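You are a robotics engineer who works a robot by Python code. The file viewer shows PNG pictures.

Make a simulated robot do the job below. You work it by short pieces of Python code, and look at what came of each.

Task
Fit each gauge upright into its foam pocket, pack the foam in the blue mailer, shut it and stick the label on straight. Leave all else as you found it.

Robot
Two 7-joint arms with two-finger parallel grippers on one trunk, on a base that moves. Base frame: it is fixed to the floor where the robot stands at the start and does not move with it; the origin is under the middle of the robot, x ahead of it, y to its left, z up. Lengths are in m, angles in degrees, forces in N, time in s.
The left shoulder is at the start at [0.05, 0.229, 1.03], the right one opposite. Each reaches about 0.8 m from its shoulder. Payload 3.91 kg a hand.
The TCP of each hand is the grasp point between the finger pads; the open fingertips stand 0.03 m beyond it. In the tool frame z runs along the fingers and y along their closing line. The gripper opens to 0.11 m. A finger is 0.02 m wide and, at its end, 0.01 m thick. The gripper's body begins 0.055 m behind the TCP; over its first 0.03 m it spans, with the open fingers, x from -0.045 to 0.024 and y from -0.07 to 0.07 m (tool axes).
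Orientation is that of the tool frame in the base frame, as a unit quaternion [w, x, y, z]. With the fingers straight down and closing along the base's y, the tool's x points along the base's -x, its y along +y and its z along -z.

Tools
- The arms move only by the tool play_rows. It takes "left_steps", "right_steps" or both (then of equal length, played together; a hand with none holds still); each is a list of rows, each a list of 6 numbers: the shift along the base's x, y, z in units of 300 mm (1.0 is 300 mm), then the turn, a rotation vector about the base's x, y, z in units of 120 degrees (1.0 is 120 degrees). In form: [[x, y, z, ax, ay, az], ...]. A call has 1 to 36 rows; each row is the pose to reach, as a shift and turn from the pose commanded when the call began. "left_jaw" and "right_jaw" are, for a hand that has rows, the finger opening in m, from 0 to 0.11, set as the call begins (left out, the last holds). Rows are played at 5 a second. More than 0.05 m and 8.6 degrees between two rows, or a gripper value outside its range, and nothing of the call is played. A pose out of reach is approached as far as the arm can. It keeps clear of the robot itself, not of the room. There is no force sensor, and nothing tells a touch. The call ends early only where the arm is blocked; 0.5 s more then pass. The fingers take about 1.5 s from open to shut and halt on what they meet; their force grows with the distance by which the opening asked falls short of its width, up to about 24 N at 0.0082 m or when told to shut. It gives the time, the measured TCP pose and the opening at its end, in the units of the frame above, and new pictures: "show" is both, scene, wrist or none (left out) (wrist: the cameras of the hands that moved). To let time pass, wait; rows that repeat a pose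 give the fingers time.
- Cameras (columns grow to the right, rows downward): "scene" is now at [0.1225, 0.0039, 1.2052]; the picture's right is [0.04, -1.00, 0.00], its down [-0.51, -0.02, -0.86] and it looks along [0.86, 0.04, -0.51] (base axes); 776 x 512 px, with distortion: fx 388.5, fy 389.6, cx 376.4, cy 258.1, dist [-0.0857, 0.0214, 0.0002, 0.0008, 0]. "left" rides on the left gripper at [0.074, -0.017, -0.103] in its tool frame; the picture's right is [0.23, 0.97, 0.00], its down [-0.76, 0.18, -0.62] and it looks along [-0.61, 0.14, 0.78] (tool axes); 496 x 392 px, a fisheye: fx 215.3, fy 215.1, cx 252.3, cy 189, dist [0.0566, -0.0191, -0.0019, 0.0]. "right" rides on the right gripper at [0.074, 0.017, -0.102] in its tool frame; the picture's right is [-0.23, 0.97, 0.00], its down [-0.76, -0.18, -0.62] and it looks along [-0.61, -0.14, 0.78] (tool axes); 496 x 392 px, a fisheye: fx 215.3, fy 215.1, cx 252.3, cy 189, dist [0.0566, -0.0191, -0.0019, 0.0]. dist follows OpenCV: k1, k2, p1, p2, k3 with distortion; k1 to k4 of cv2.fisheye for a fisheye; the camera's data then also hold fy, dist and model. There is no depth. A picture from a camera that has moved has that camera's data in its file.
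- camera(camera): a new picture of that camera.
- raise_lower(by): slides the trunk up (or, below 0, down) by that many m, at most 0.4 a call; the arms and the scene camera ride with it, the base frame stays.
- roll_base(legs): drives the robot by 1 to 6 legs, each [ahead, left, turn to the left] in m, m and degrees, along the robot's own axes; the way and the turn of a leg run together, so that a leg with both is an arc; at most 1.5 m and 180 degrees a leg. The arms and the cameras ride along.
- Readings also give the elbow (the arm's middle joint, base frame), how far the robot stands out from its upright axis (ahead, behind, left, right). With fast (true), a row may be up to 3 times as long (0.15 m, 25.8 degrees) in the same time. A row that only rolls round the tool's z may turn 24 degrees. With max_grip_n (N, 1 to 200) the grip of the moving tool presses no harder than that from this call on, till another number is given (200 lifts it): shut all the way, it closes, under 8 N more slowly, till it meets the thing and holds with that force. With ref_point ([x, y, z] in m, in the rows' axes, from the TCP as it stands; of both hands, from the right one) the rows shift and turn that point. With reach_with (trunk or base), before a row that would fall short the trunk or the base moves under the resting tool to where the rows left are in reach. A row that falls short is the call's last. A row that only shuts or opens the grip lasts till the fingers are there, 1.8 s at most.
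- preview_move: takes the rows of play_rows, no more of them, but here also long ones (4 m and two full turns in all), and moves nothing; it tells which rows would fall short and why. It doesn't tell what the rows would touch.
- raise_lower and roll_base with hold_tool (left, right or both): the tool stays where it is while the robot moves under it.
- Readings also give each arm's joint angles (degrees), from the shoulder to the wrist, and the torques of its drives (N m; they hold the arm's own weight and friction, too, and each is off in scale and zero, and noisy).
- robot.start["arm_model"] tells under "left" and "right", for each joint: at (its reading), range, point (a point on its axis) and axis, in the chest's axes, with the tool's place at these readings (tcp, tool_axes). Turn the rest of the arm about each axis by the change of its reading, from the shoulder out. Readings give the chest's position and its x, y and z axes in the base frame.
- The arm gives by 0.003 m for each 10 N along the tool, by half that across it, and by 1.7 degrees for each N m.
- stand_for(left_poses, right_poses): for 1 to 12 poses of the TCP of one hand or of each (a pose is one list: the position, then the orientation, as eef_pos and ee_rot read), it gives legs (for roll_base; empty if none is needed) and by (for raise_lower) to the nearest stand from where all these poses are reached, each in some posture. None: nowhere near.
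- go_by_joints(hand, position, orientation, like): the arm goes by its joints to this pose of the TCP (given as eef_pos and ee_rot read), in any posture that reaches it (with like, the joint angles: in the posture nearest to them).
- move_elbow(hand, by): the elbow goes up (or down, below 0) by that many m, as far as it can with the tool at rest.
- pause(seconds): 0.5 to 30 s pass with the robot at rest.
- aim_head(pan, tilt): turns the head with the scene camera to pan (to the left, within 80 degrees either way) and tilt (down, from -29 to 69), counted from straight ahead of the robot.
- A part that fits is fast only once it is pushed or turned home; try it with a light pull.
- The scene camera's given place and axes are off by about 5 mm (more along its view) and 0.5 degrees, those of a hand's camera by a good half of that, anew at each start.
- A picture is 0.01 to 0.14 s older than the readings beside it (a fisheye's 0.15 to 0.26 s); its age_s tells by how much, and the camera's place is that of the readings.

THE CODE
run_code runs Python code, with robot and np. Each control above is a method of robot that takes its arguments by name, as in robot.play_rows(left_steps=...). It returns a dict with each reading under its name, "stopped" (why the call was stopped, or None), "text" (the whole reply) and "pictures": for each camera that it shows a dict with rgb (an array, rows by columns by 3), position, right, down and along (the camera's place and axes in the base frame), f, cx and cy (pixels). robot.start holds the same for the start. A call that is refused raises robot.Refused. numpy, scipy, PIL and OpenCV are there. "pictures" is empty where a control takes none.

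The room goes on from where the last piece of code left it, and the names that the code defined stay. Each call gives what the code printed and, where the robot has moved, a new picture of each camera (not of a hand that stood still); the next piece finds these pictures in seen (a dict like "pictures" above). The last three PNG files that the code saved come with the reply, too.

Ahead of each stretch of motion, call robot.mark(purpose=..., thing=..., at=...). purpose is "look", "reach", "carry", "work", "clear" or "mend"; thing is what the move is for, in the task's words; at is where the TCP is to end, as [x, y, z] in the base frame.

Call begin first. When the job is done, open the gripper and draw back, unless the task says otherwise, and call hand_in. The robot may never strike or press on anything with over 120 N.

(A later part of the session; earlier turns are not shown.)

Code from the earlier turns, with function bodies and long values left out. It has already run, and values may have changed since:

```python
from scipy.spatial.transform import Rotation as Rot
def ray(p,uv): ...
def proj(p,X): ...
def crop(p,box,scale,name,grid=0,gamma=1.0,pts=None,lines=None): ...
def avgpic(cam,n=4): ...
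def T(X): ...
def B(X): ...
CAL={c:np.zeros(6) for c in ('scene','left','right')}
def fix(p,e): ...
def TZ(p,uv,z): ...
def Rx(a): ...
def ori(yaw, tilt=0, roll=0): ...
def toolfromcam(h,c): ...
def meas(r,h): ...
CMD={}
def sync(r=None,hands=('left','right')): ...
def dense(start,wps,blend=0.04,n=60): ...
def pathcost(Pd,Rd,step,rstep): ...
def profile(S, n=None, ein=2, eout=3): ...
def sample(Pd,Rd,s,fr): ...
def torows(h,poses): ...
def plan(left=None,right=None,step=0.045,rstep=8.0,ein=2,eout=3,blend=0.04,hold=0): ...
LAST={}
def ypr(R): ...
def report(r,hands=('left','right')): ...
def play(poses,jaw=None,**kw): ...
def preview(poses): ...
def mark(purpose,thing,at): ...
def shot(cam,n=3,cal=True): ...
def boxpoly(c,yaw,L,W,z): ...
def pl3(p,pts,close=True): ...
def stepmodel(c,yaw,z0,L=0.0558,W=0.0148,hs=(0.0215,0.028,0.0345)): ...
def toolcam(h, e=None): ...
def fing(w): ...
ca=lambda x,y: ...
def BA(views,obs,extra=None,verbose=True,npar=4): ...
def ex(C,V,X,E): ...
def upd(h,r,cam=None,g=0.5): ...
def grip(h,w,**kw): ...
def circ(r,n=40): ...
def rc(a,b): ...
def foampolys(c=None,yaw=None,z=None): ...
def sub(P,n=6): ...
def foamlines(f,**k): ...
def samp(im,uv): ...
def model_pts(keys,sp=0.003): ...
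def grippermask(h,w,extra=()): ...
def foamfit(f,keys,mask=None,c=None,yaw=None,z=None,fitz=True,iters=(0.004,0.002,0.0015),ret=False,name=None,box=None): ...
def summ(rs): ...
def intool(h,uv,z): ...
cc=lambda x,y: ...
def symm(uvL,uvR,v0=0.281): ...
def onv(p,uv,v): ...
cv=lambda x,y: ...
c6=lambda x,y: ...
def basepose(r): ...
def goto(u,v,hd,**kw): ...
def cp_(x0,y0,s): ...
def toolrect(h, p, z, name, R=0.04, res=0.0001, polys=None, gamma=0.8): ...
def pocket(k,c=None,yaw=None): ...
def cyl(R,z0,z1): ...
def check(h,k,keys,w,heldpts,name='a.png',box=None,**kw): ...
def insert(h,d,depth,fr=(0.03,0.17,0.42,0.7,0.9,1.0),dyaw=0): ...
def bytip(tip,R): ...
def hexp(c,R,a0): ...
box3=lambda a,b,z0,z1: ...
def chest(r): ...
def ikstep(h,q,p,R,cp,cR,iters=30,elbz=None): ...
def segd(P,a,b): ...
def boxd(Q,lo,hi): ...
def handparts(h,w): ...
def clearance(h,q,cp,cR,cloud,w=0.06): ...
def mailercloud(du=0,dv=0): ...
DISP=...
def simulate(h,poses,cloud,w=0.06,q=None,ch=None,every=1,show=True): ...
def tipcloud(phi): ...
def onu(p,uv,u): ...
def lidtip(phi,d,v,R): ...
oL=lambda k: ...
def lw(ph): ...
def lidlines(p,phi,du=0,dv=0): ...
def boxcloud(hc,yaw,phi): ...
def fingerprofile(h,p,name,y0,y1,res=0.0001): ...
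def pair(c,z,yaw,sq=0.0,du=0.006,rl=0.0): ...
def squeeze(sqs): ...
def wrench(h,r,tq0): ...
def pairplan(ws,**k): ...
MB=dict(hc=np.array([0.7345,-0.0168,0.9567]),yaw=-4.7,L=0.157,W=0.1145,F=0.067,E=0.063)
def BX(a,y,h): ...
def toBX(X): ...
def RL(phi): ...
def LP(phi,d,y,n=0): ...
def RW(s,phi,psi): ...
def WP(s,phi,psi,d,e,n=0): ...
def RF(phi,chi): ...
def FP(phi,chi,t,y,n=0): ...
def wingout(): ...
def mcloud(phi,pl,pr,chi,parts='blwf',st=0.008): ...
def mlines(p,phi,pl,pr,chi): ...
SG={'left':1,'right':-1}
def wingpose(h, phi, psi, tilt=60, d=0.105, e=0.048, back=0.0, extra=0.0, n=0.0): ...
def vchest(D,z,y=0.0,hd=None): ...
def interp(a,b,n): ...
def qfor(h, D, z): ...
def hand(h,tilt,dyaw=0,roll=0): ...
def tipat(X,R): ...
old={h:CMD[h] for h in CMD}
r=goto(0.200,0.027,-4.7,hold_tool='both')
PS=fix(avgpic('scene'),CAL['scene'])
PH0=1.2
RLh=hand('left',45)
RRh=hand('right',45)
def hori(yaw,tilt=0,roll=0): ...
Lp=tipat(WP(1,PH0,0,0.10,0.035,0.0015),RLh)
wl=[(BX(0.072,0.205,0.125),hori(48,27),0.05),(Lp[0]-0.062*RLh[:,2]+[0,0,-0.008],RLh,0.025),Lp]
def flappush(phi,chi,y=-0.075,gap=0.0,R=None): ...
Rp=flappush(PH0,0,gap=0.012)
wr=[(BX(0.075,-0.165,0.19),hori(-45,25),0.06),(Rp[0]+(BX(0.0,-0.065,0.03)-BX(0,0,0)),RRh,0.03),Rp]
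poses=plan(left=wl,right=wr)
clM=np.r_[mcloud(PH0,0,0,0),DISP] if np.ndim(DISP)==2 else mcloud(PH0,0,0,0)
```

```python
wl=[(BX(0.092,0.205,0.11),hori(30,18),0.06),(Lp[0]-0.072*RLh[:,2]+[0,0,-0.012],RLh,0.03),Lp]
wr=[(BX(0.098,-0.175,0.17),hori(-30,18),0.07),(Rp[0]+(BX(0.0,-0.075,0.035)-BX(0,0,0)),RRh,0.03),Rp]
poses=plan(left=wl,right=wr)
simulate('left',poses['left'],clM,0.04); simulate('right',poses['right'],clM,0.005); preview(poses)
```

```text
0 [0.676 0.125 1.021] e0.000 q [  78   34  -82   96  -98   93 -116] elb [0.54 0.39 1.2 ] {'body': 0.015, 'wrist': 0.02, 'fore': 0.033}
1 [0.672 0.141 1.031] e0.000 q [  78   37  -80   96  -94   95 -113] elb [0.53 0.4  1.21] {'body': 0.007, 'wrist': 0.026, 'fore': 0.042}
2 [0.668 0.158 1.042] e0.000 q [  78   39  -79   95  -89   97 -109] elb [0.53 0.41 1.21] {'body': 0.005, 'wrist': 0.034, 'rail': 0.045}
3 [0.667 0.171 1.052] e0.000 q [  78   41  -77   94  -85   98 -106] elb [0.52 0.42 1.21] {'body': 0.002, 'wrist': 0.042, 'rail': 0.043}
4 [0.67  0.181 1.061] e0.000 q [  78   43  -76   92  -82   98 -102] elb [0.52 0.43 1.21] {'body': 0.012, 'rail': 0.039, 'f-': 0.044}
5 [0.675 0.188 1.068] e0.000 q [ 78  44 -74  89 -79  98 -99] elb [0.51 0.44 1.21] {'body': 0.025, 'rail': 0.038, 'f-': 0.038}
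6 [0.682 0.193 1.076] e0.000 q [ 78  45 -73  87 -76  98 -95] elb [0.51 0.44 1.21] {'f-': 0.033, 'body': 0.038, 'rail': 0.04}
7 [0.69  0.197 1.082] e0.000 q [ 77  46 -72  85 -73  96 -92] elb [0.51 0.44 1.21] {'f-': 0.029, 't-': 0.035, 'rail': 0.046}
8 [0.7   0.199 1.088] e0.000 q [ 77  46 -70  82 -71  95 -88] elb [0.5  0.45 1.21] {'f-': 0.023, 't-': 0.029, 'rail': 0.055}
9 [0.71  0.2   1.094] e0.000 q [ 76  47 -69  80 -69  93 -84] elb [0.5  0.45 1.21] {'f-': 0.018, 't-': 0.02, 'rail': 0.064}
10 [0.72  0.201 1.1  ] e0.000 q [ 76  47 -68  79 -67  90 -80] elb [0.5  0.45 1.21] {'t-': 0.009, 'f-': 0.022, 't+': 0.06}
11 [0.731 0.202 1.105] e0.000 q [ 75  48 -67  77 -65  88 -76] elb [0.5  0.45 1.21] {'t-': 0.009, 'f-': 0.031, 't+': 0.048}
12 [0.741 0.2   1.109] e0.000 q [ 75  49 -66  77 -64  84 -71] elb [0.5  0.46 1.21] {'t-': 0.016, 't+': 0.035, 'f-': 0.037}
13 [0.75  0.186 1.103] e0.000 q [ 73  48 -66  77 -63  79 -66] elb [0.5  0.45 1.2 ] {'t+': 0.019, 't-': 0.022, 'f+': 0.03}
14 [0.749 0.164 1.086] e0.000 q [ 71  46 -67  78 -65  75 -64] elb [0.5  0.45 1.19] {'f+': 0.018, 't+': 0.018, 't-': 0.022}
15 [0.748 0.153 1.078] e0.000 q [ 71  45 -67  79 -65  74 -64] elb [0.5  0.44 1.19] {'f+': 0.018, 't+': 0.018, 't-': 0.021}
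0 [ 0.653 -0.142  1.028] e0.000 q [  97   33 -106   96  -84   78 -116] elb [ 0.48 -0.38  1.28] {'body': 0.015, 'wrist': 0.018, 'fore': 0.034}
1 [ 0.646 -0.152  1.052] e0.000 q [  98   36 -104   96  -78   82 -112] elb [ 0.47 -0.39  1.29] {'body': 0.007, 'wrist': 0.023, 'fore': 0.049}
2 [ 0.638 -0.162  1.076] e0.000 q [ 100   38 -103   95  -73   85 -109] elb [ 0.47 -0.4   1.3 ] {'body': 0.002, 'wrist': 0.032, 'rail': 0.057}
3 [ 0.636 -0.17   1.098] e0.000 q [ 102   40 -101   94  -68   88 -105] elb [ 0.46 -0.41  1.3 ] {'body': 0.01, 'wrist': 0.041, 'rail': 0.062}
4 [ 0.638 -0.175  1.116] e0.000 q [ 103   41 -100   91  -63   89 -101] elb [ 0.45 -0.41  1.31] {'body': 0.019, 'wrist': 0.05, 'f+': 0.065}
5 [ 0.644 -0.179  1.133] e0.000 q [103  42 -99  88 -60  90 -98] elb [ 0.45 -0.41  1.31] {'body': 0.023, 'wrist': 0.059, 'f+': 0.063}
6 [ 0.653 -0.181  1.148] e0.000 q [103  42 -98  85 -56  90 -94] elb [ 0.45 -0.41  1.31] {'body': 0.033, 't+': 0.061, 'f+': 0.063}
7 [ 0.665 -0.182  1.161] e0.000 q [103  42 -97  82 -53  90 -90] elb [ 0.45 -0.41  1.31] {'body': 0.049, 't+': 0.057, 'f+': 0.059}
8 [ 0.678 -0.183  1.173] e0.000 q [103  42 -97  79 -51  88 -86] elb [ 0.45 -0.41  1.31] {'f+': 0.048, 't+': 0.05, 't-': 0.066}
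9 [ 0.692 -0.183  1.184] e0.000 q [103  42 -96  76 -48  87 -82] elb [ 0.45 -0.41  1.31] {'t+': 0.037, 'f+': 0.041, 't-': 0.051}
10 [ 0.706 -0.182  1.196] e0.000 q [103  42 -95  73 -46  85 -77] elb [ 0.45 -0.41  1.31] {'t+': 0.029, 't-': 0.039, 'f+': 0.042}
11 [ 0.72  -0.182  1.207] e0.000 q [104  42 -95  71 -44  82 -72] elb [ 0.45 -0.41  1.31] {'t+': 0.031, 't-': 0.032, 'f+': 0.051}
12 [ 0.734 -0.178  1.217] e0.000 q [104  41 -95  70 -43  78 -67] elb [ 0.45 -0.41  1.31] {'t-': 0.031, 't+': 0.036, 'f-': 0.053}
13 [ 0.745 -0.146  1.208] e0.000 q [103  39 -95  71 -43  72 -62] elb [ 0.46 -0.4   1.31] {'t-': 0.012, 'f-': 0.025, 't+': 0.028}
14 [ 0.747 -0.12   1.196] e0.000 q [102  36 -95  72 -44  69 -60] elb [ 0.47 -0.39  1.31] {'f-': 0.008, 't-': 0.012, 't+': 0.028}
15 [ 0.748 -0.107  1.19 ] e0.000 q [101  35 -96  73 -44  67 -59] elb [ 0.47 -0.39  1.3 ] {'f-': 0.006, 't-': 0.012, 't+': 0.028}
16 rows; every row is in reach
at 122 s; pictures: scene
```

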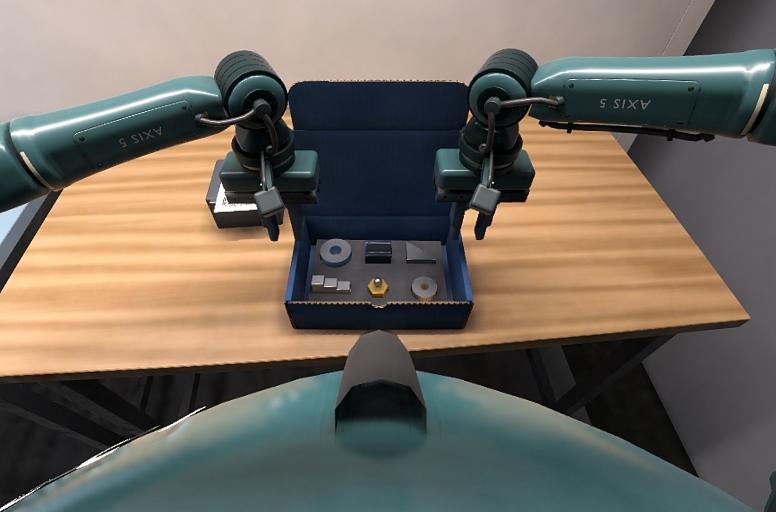

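```python
wl=[(BX(0.108,0.21,0.105),hori(20,16),0.06),(Lp[0]-0.078*RLh[:,2]+[0,0,-0.014],RLh,0.03),Lp]
wr=[(BX(0.116,-0.185,0.165),hori(-22,16),0.07),(Rp[0]+(BX(-0.003,-0.075,0.035)-BX(0,0,0)),RRh,0.03),Rp]
poses=plan(left=wl,right=wr)
def minclear(h,ps,cloud,w,parts=None):
    r=LAST['r']; q=np.array(r[h+'_joint angles']); cp,cR=chest(r); out=[]
    for p,R in ps:
        q,e=ikstep(h,q,p,R,cp,cR); d,_=clearance(h,q,cp,cR,cloud,w)
        if parts: d={k:d[k] for k in parts}
        k=min(d,key=d.get); out.append((k,round(float(d[k]),3)))
    return out
cL=minclear('left',poses['left'],clM,0.04); cR_=minclear('right',poses['right'],clM,0.005); print(cL); print(cR_)
if min(x[1] for x in cL)>=0.011 and min(x[1] for x in cR_[:-3])>=0.011:
    mark('reach','mailer lid wing and tuck flap',Lp[0])
    r=play(poses,jaw={'left':0.04,'right':0.0},max_grip_n=20)
    PS=fix(avgpic('scene'),CAL['scene']); PL=fix(avgpic('left'),CAL['left']); PR=fix(avgpic('right'),CAL['right'])
    crop(PS,(180,20,580,360),3,'a.png',gamma=0.6,lines=mlines(PS,PH0,0,0,0))
    crop(PL,(80,0,420,300),3,'b.png',gamma=0.6,lines=mlines(PL,PH0,0,0,0))
    crop(PR,(80,0,420,300),3,'c.png',gamma=0.6,lines=mlines(PR,PH0,0,0,0))
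```

```text
[('body', 0.018), ('body', 0.015), ('body', 0.018), ('body', 0.014), ('body', 0.019), ('body', 0.031), ('f-', 0.04), ('f-', 0.034), ('f-', 0.027), ('t-', 0.022), ('t-', 0.012), ('t-', 0.015), ('t-', 0.021), ('t+', 0.018), ('t+', 0.018), ('f+', 0.018)]
[('body', 0.018), ('body', 0.016), ('body', 0.015), ('body', 0.026), ('body', 0.033), ('body', 0.037), ('body', 0.045), ('body', 0.057), ('f+', 0.052), ('t+', 0.039), ('t+', 0.03), ('t+', 0.033), ('t-', 0.032), ('t-', 0.014), ('f-', 0.008), ('f-', 0.006)]
t 126.1 stopped None chest [0.1968 0.0288 1.2569]
left pos [0.748  0.153  1.0784] err mm [ 0.2 -0.4  0.5] ypr [84.98 45.    0.01] rerr [-0.  -0.  -0.3] w 0.0397 
   q [71.2, 45.2, -68.1, 78.6, -64.9, 73.5, -64.2] tq [11.93, 2.61, 6.5, 1.96, 0.6, -0.35, -0.14] elbow [0.5023 0.4421 1.1869]
right pos [ 0.7493 -0.1081  1.1898] err mm [ 1.2 -0.7 -0.5] ypr [-94.72  45.    -0.11] rerr [-0.  -0.1 -0. ] w 0.0012 
   q [100.9, 35.0, -95.7, 72.4, -44.1, 67.1, -59.5] tq [16.28, 0.03, 6.13, -1.16, 0.48, -0.38, 0.11] elbow [ 0.4765 -0.3855  1.3044]
at 126 s; pictures: scene, right, left, a.png, b.png, c.png
```

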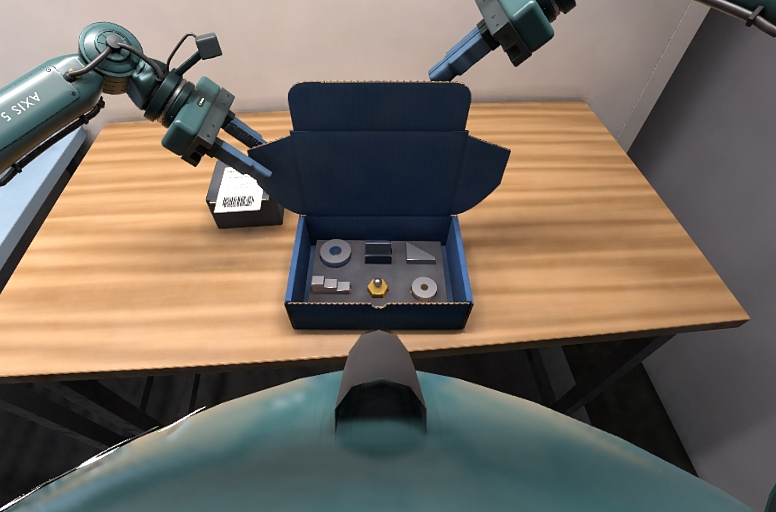

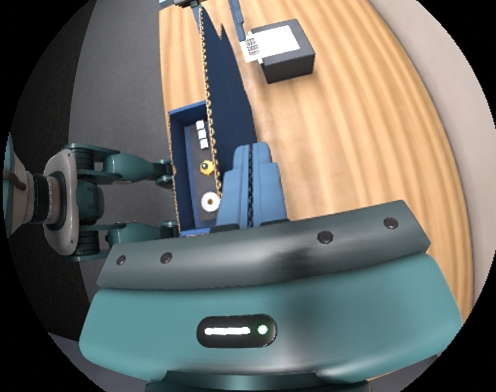

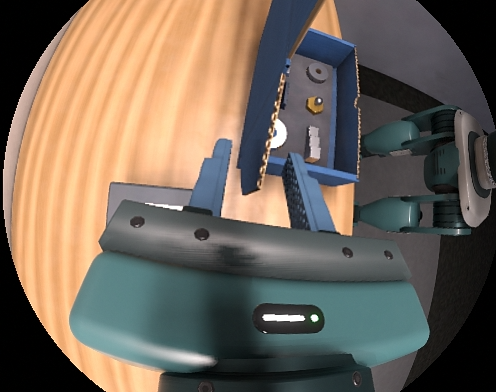

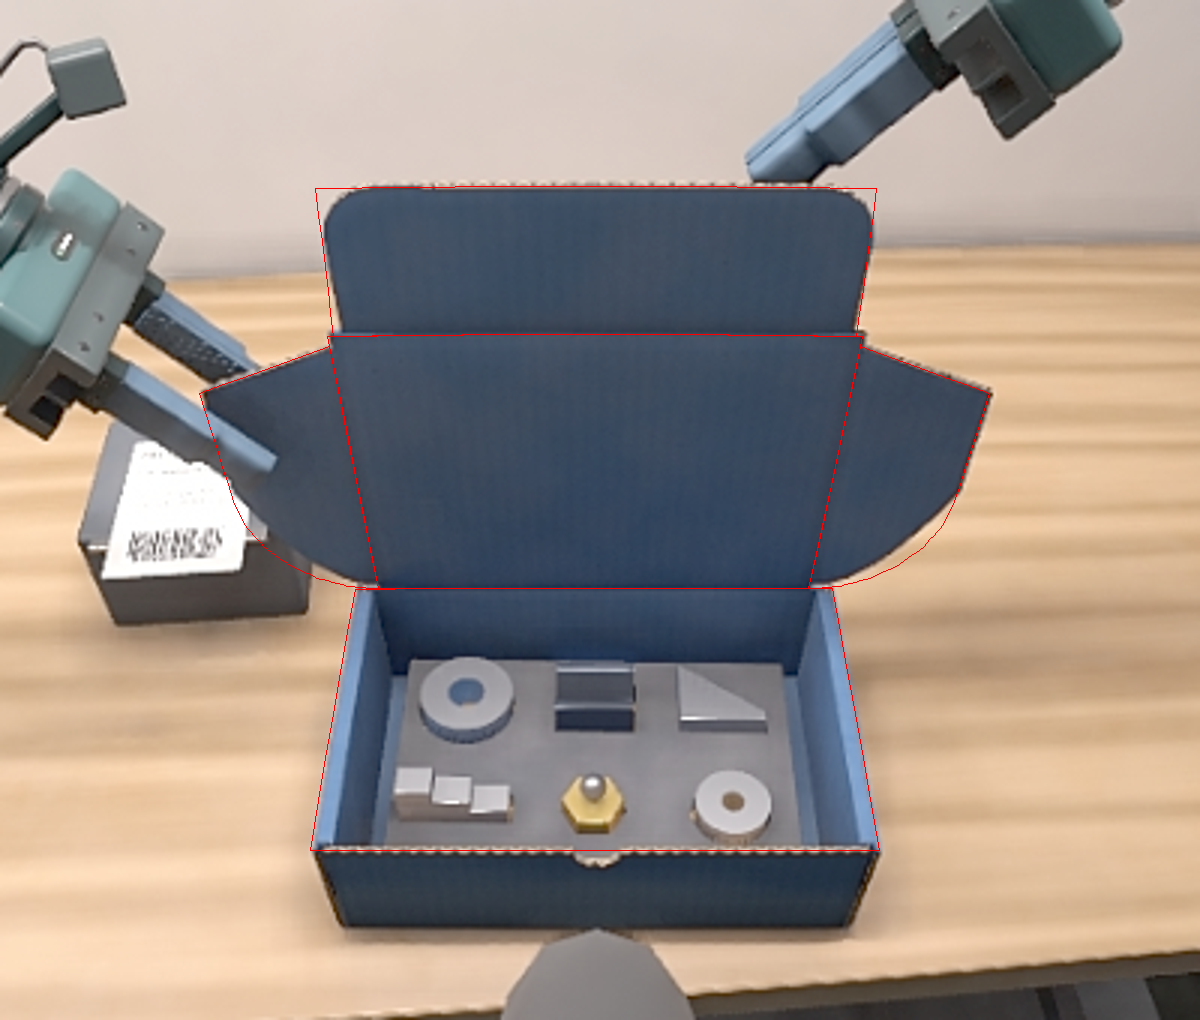

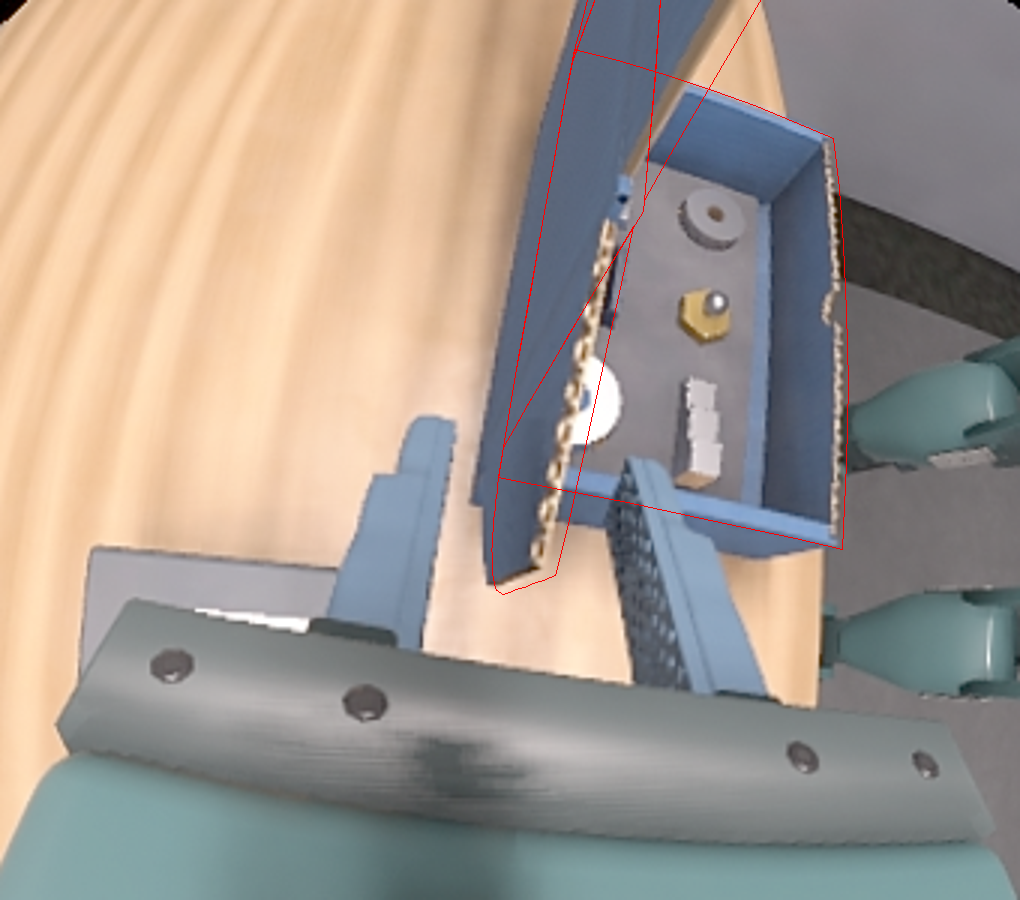

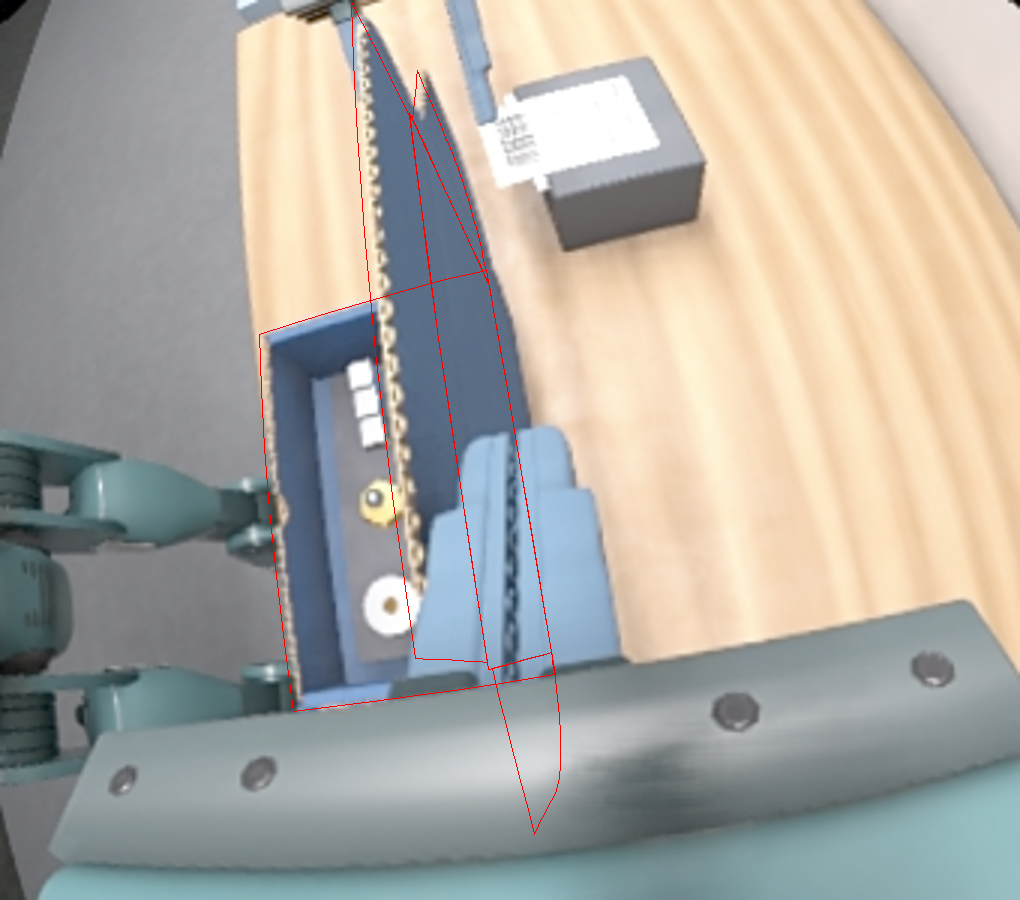

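```python
def toLid(X,phi):
    q=(np.array(X)-MB['hc'])@RL(phi); return q   # (n,y,d)
def onplane(p,uv,X0,nrm):
    d=T(ray(p,uv)); o=T(p['position']); return o+d*((X0-o)@nrm)/(d@nrm)
c_=cp_(180,20,3)
for xy in [(812,586),(840,580),(870,568),(900,548),(930,521),(961,488),(991,394),(865,346),(378,586),(340,580),(300,563),(201,394)]:
    print(xy,np.round(toLid(onplane(PS,c_(*xy),MB['hc'],RL(PH0)[:,0]),PH0),4))
bk=BX(-1,0,0)-BX(0,0,0)
mark('reach','mailer lid wing',CMD['left'][0])
r=play({'left':[(CMD['left'][0]+0.0012*bk,RLh)]*4},jaw={'left':0.0},max_grip_n=20)
tq0={h:np.array(r[h+'_joint torques']) for h in SG}
if r['left_width']<0.005:
    seq=[flappush(PH0,c) for c in (0,10,22,35,48,61,74,86,96,104,110)]
    mark('work','tuck flap',seq[-1][0])
    r=play({'right':seq})
    for h in SG: print(h,'force',np.round(wrench(h,r,tq0[h]),1))
    PS=fix(avgpic('scene'),CAL['scene']); PL=fix(avgpic('left'),CAL['left']); PR=fix(avgpic('right'),CAL['right'])
    crop(PS,(180,20,580,360),3,'a.png',gamma=0.6,lines=mlines(PS,PH0,0,0,110))
    crop(PL,(80,0,420,300),3,'b.png',gamma=0.6,lines=mlines(PL,PH0,0,0,110))
    crop(PR,(80,0,420,300),3,'c.png',gamma=0.6,lines=mlines(PR,PH0,0,0,110))
```

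```text
(812, 586) [ 0.     -0.1158  0.0022]
(840, 580) [-0.     -0.13    0.0069]
(870, 568) [-0.     -0.1442  0.016 ]
(900, 548) [ 0.     -0.157   0.0307]
(930, 521) [ 0.     -0.1682  0.0497]
(961, 488) [-0.     -0.1784  0.0717]
(991, 394) [-0.     -0.1782  0.1278]
(865, 346) [ 0.     -0.1164  0.1522]
(378, 586) [-0.      0.1144  0.0023]
(340, 580) [0.     0.1339 0.007 ]
(300, 563) [0.     0.1527 0.0198]
(201, 394) [-0.      0.1771  0.1277]
t 127.4 stopped None chest [0.1972 0.0287 1.2569]
left pos [0.7494 0.1537 1.0789] err mm [0.3 0.4 1. ] ypr [85.51 44.9   0.23] rerr [ 0.1 -0.2  0.2] w 0.0029 
   q [71.2, 45.4, -68.1, 78.8, -65.2, 72.9, -63.9] tq [10.96, 2.49, 6.67, 2.62, 0.82, 0.06, 0.06] elbow [0.5005 0.443  1.1873]
t 130.1 stopped None chest [0.1958 0.0291 1.2564]
right pos [ 0.6694 -0.102   1.1329] err mm [ 1.8 -1.2  5.7] ypr [-95.08  45.77  -0.75] rerr [ 0.7 -0.8 -0.4] w 0.0002 
   q [98.6, 47.4, -99.9, 98.2, -50.2, 52.6, -53.2] tq [10.23, 0.1, 2.05, 0.56, -0.27, 0.97, 0.23] elbow [ 0.4293 -0.4368  1.2858]
left force [3.  2.8 0.4]
right force [ -2.2   0.3 -11.2]
at 130 s; pictures: scene, right, left, a.png, b.png, c.png
```

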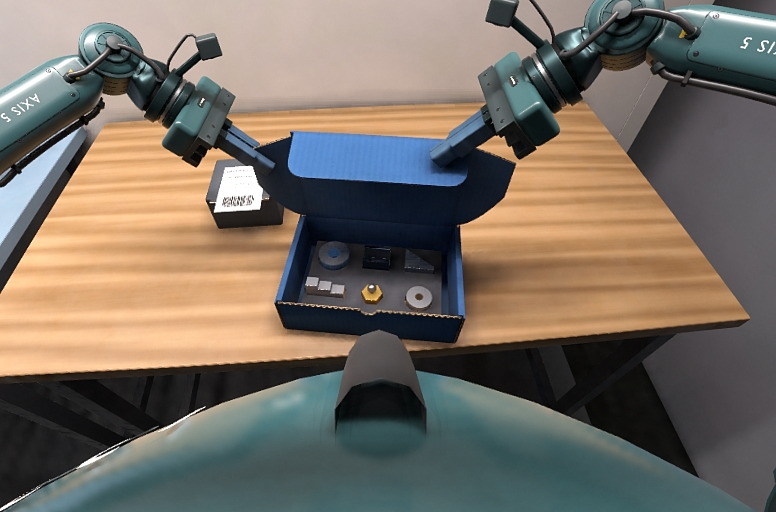

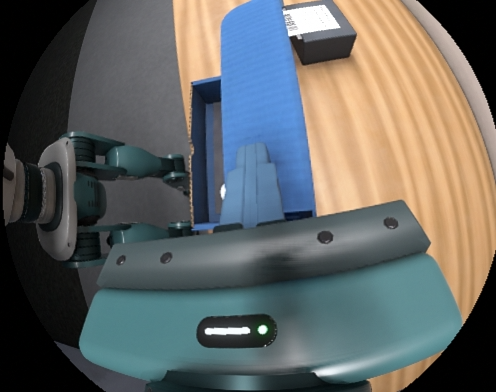

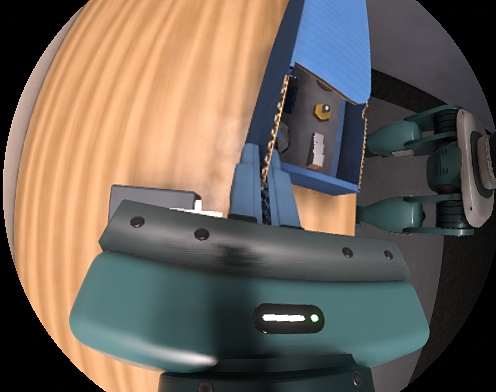

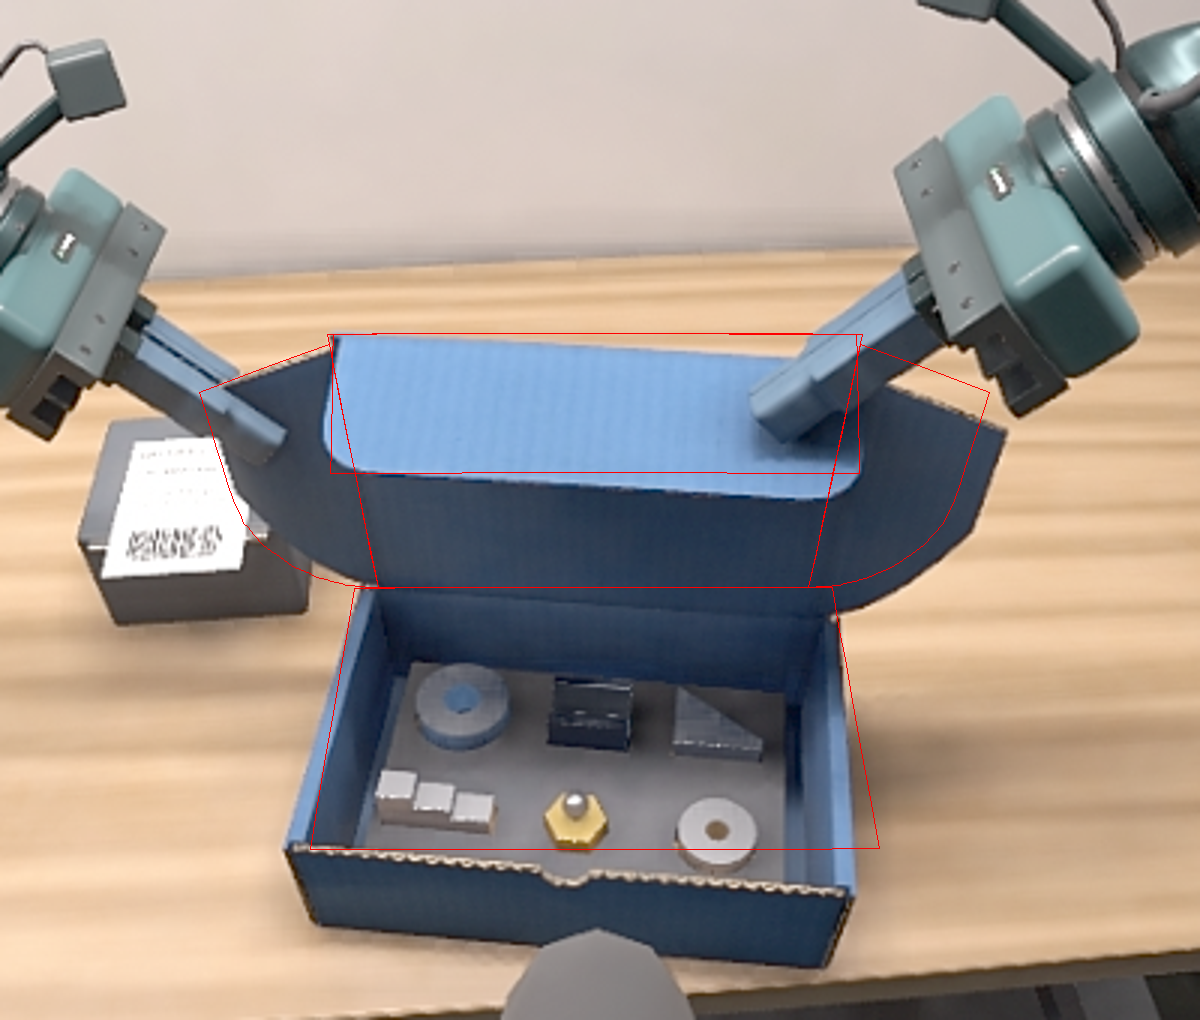

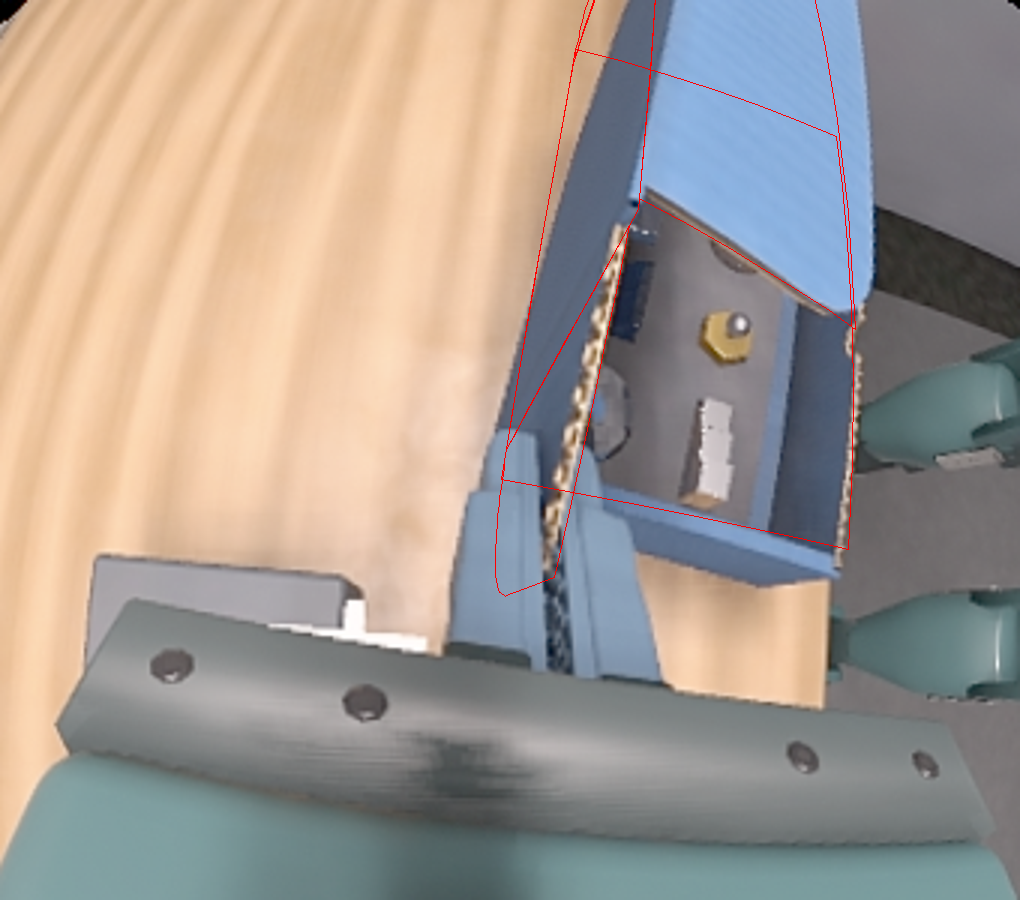

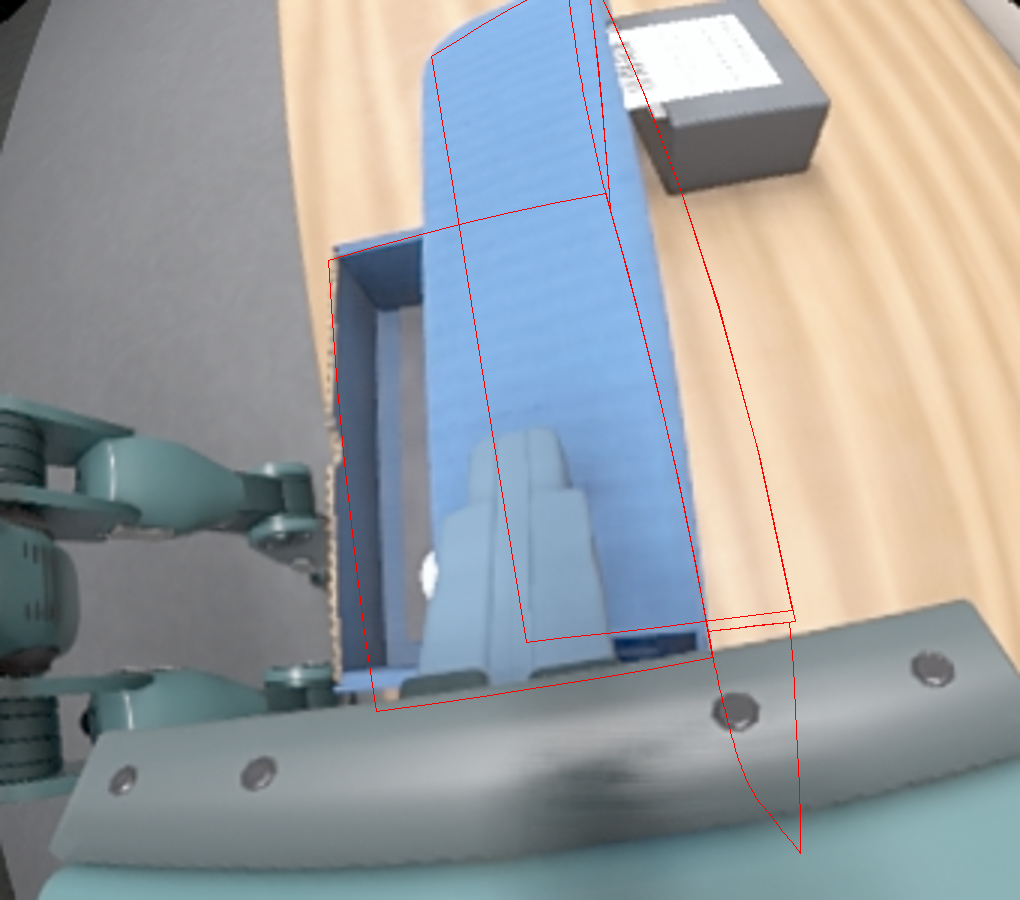

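```python
crop(PS,(260,190,480,360),5.5,'a.png',gamma=0.55,grid=10)
crop(PS,(230,110,530,240),4,'b.png',gamma=0.55,grid=10)
print(PL['position'],PR['position'])
```

```text
[0.7512 0.2419 1.2047] [ 0.6904 -0.0621  1.2555]
at 130 s; pictures: a.png, b.png
```

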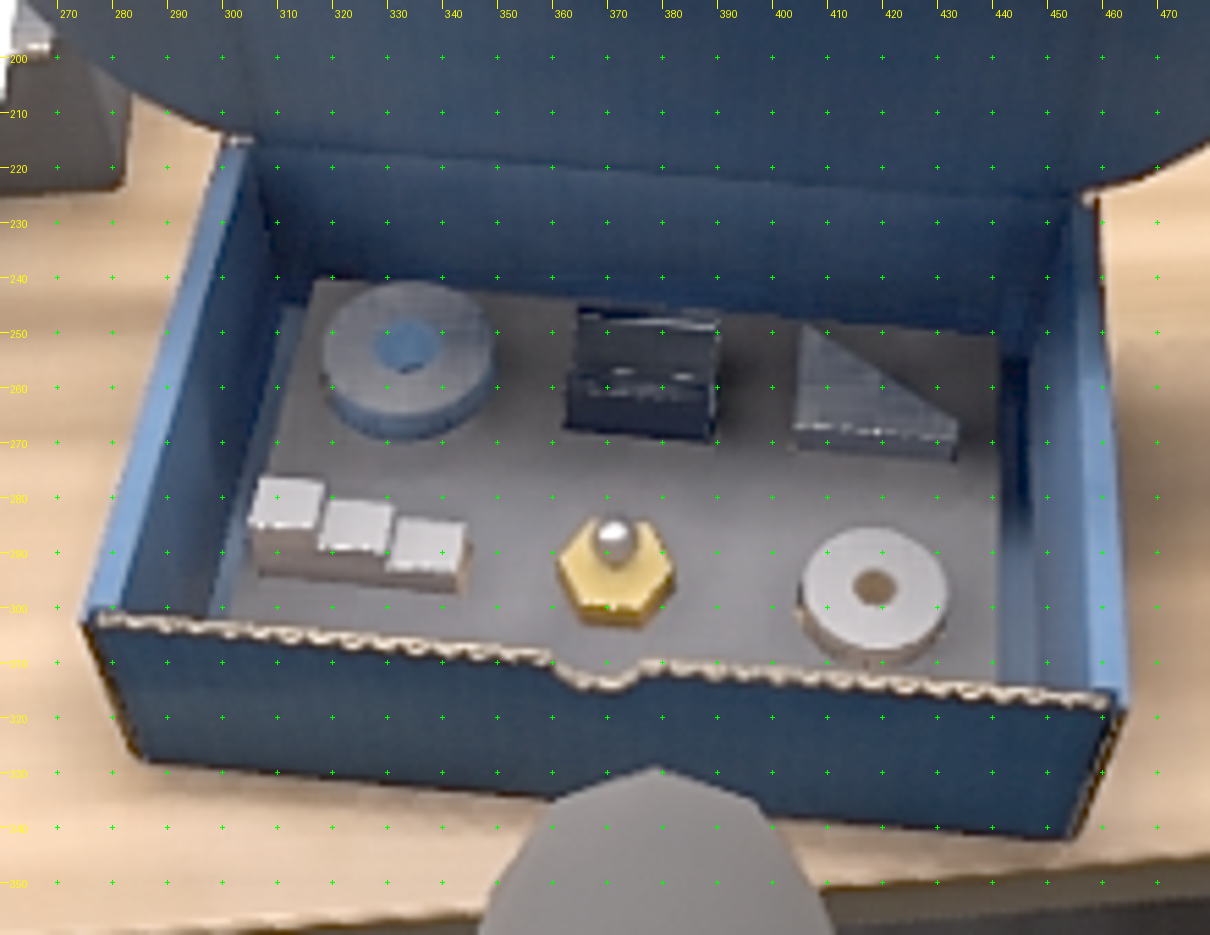

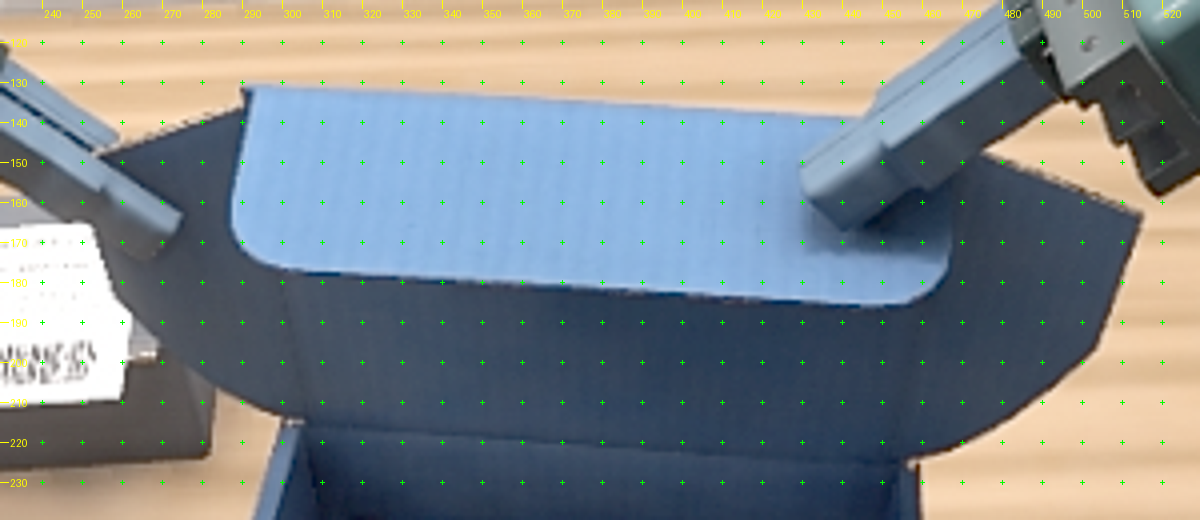

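```python
from scipy.optimize import least_squares
def wingout(): return [(0.002,0.0),(0.007,0.017),(0.016,0.030),(0.031,0.043),(0.05,0.054),(0.071,0.063),(0.128,0.063),(0.152,0)]
ST=dict(phi=1.2,pl=0.,pr=0.,chi=110.)
def fitm(obs,free,lines=()):
    # obs: (pic,uv,fn) ; lines: (pic,uv,fnA,fnB); fn(ST)->table point
    keys=list(free)
    def get(k): return {'u':MB['hc'][0],'v':MB['hc'][1],'z':MB['hc'][2],'yaw':MB['yaw']}.get(k,ST.get(k))
    def put(x):
        for k,val in zip(keys,x):
            if k in 'uvz': MB['hc']['uvz'.index(k)]=val
            elif k=='yaw': MB['yaw']=val
            else: ST[k]=val
    def res(x):
        put(x); out=[]
        for p,uv,fn in obs: out+=list(proj(p,B(fn()))-np.array(uv))
        for p,uv,fa,fb in lines:
            A_,B_=fa(),fb(); q=proj(p,B(A_+(B_-A_)*np.linspace(-0.1,1.1,61)[:,None])); i=min(np.argmin(np.linalg.norm(q-uv,axis=1)),59)
            t=q[i+1]-q[i]; t/=np.linalg.norm(t); dd=np.array(uv)-q[i]; out.append(t[0]*dd[1]-t[1]*dd[0])
        return np.array(out)
    s_=least_squares(res,[get(k) for k in keys],x_scale=[0.001 if k in 'uvz' else 1 for k in keys],diff_step=None); put(s_.x)
    print({k:round(float(x),4) for k,x in zip(keys,s_.x)},'res',np.round(s_.fun,1))
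c1=cp_(260,190,5.5); c2=cp_(230,110,4)
obs=[(PS,c1(80,622),lambda:BX(.162,.127,0)),(PS,c1(1131,709),lambda:BX(.162,-.127,0)),(PS,c1(1098,200),lambda:BX(0,-.127,0)),(PS,c1(224,143),lambda:BX(0,.127,0))]
fitm(obs,['u','v','yaw'])
for xy in [(138,760),(1078,841)]: print(np.round(TZ(PS,c1(*xy),0.8805),4),np.round(toBX(TZ(PS,c1(*xy),0.8805)),4))
print('edge',TZ(PS,c1(1200,856),0.8805),TZ(PS,c1(830,889),0.8805),TZ(PS,c1(300,925),0.8805))
obs=[(PS,c2(1143,214),lambda:WP(-1,ST['phi'],ST['pr'],.128,.0635)),(PS,c2(1098,348),lambda:WP(-1,ST['phi'],ST['pr'],.0717,.0635)),(PS,c2(240,88),lambda:LP(ST['phi'],.157,.1155,0.002))]
ln=[(PS,c2(*xy),lambda:FP(ST['phi'],ST['chi'],.067,.1),lambda:FP(ST['phi'],ST['chi'],.067,-.1)) for xy in [(330,272),(600,289),(860,305)]]
ln+=[(PS,c2(*xy),lambda:LP(ST['phi'],.158,.1,0.002),lambda:LP(ST['phi'],.158,-.1,0.002)) for xy in [(400,93),(800,114)]]
fitm(obs,['phi','pr','chi'],ln)
def look(boxes=((180,20,580,360),(60,0,440,300),(60,0,440,300)),sc=3,draw=True):
    global PS,PL,PR
    PS=fix(avgpic('scene'),CAL['scene']); PL=fix(avgpic('left'),CAL['left']); PR=fix(avgpic('right'),CAL['right'])
    show(boxes,sc,draw)
def show(boxes=((180,20,580,360),(60,0,440,300),(60,0,440,300)),sc=3,draw=True):
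    for p,b_,n in zip((PS,PL,PR),boxes,'abc'):
        crop(p,b_,sc,n+'.png',gamma=0.6,lines=mlines(p,ST['phi'],ST['pl'],ST['pr'],ST['chi']) if draw else None)
show()
for h in SG: print(h,toLid(CMD[h][0]+0.03*CMD[h][1][:,2],ST['phi']))
```

```text
{'u': 0.7221, 'v': -0.0181, 'yaw': -10.0154} res [-0.2 -0.2  0.1 -0.6  0.9  0.7 -0.8  0.2]
[0.5876 0.1351 0.8805] [ 0.1591  0.1275 -0.0762]
[ 0.5428 -0.1153  0.8805] [ 0.1597 -0.127  -0.0762]
edge [ 0.5355 -0.1469  0.8805] [ 0.535  -0.0477  0.8805] [0.5362 0.0904 0.8805]
{'phi': 1.6507, 'pr': -0.2349, 'chi': 103.676} res [ 0.4  1.   0.6 -1.2  0.2 -0.1 -0.1  0.2 -0.   0.2  0. ]
left [0.0016 0.1523 0.1   ]
right [-0.037  -0.0698  0.1505]
at 130 s; pictures: a.png, b.png, c.png
```

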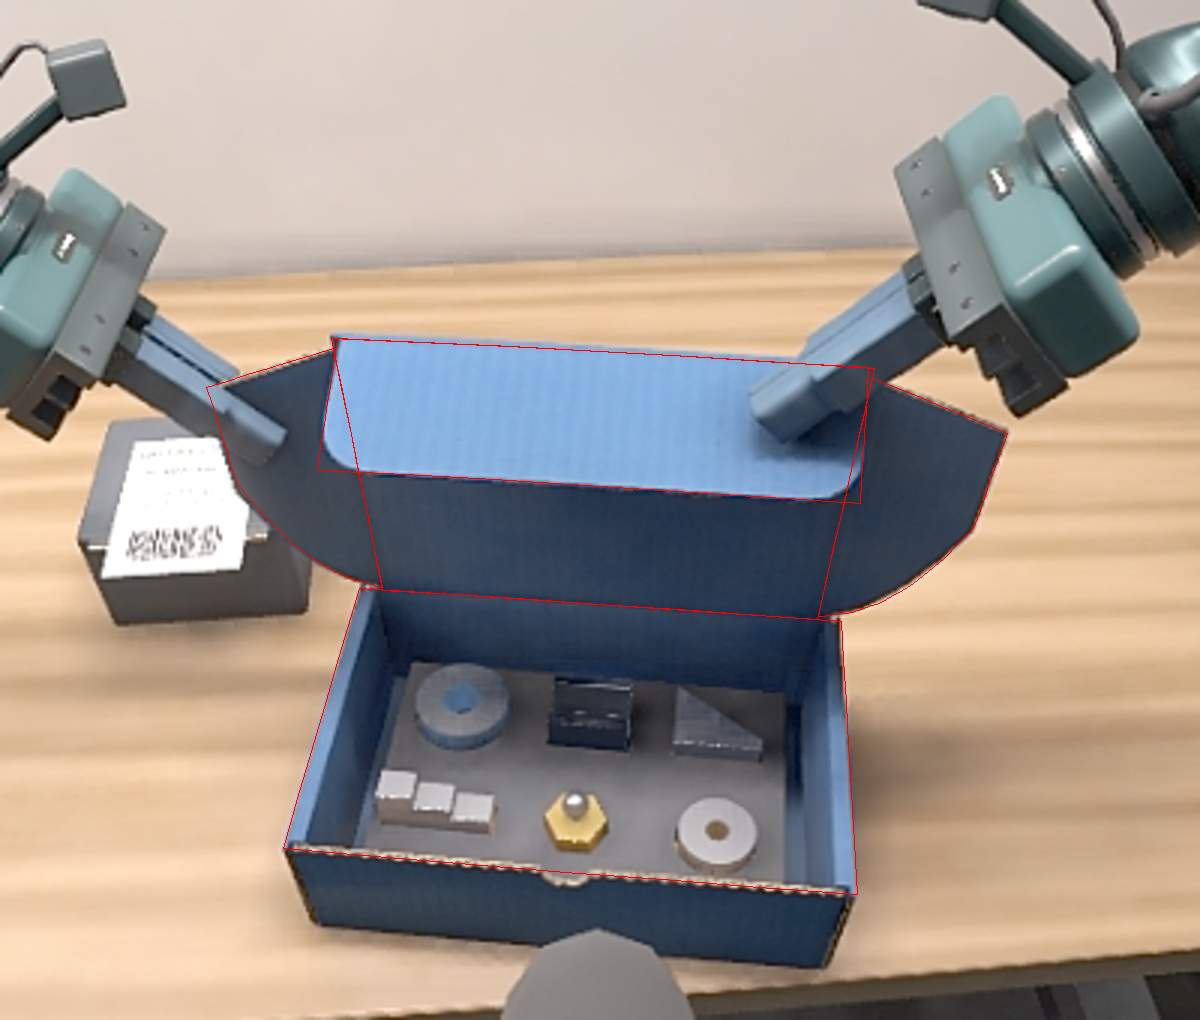

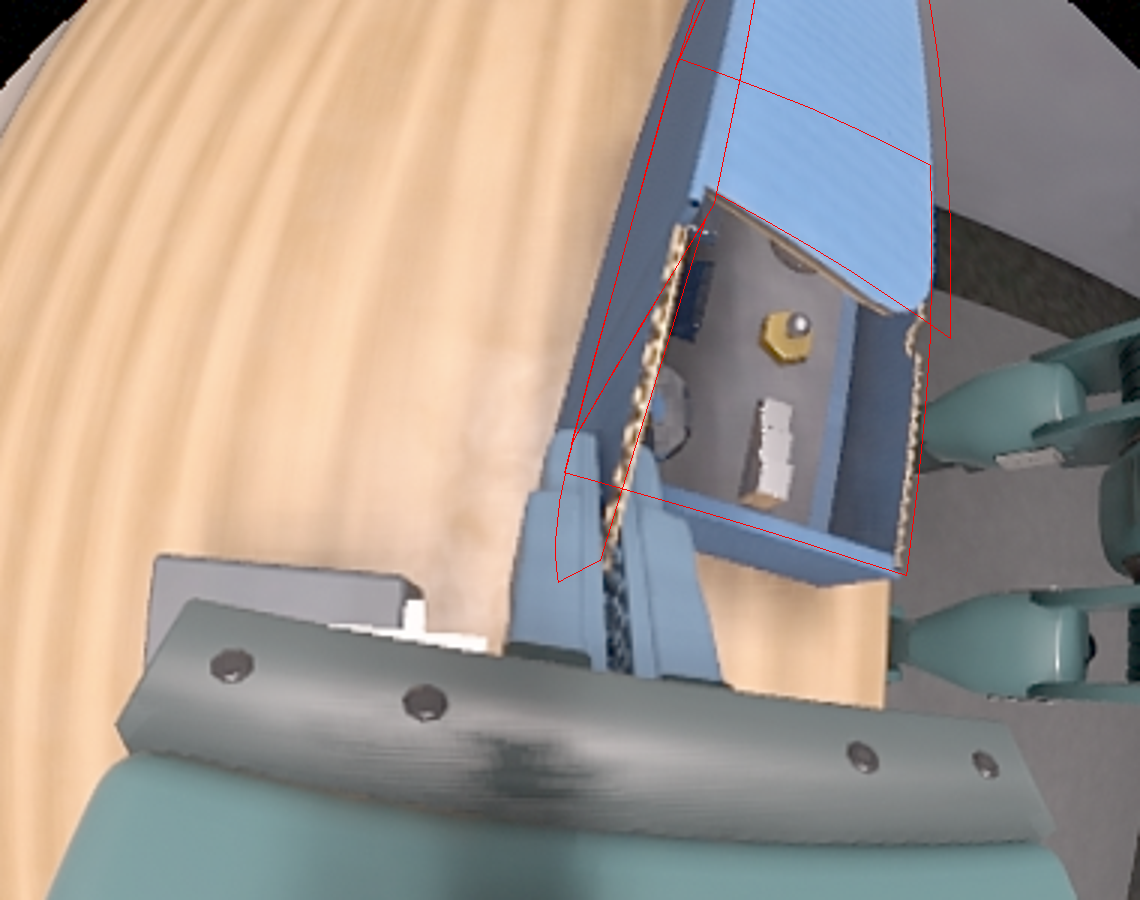

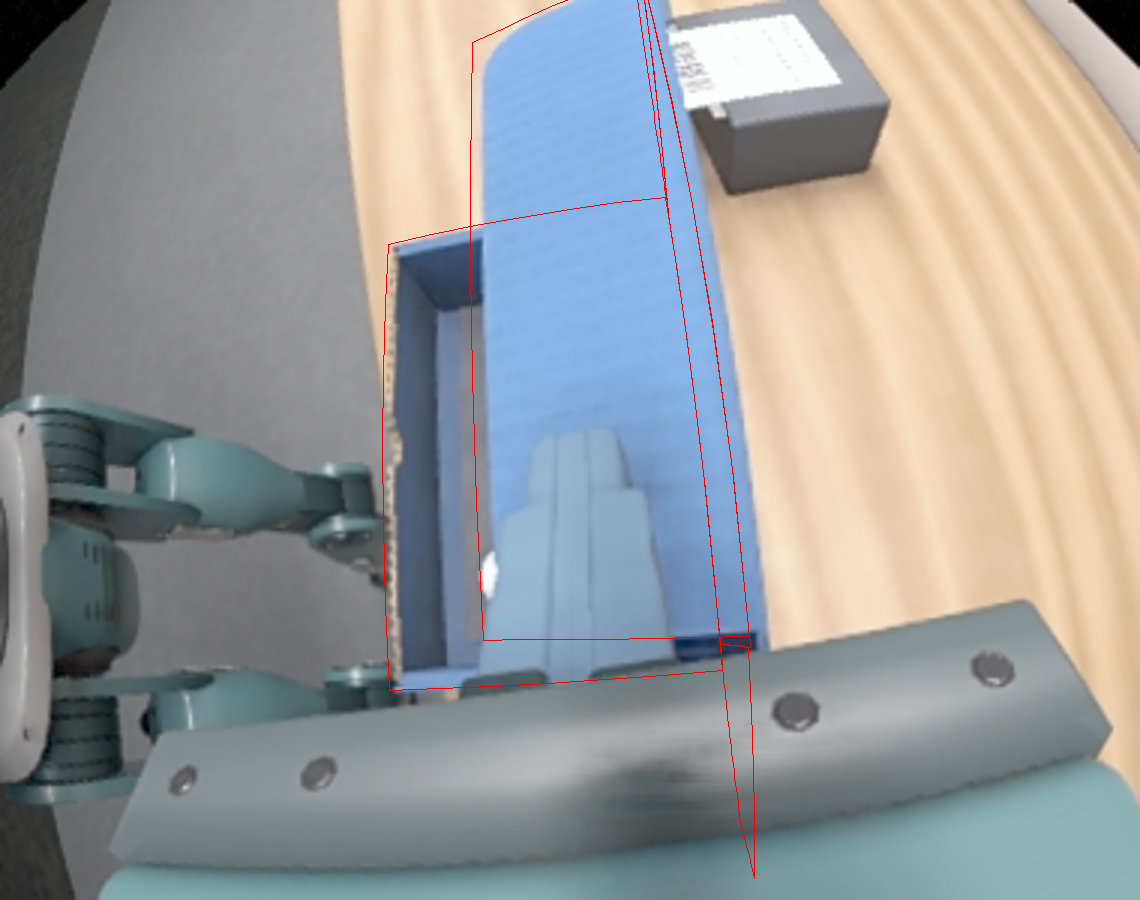

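```python
ST.update(phi=1.0,chi=107.)
fw=BX(1,0,0)-BX(0,0,0); lf=BX(0,1,0)-BX(0,0,0); up=np.array([0,0,1.])
RR2=hand('right',45)
def cornerpose(X,R,front): return tipat(X+(-0.0103 if front else 0.0103)*fw+0.01*R[:,0],R)
mid=Rot.from_matrix([RRh,RR2]).mean().as_matrix()
seq=[cornerpose(FP(1,103,0.027,-0.077,0.0015),RRh,False),cornerpose(FP(1,90,0.027,-0.077,0.0025),RRh,False),cornerpose(FP(1,76,0.048,-0.077,0.003),mid,True),
     cornerpose(FP(1,62,0.048,-0.079,0.004),RR2,True),cornerpose(FP(1,50,0.048,-0.086,0.005),RR2,True),cornerpose(FP(1,44,0.048,-0.093,0.006),RR2,True)]
print([np.round(p-CMD['right'][0],3) for p,R in seq])
mark('reach','mailer lid wing',seq[-1][0])
r=play({'right':seq})
look()
```

```text
[array([ 0.001, -0.   ,  0.01 ]), array([ 0.001, -0.   ,  0.017]), array([ 0.001, -0.   ,  0.028]), array([ 0.005, -0.003,  0.04 ]), array([ 0.011, -0.011,  0.049]), array([ 0.014, -0.019,  0.053])]
t 131.9 stopped None chest [0.197  0.029  1.2566]
right pos [ 0.6823 -0.1208  1.1793] err mm [ 0.6 -1.1 -0.8] ypr [-100.09   45.04   -0.16] rerr [ 0.  -0.2 -0.1] w 0.0002 
   q [104.6, 48.6, -99.5, 96.1, -48.8, 56.4, -47.6] tq [14.28, -0.86, 6.74, -0.88, 0.33, -0.51, 0.16] elbow [ 0.4238 -0.4367  1.3069]
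at 132 s; pictures: scene, right, a.png, b.png, c.png
```

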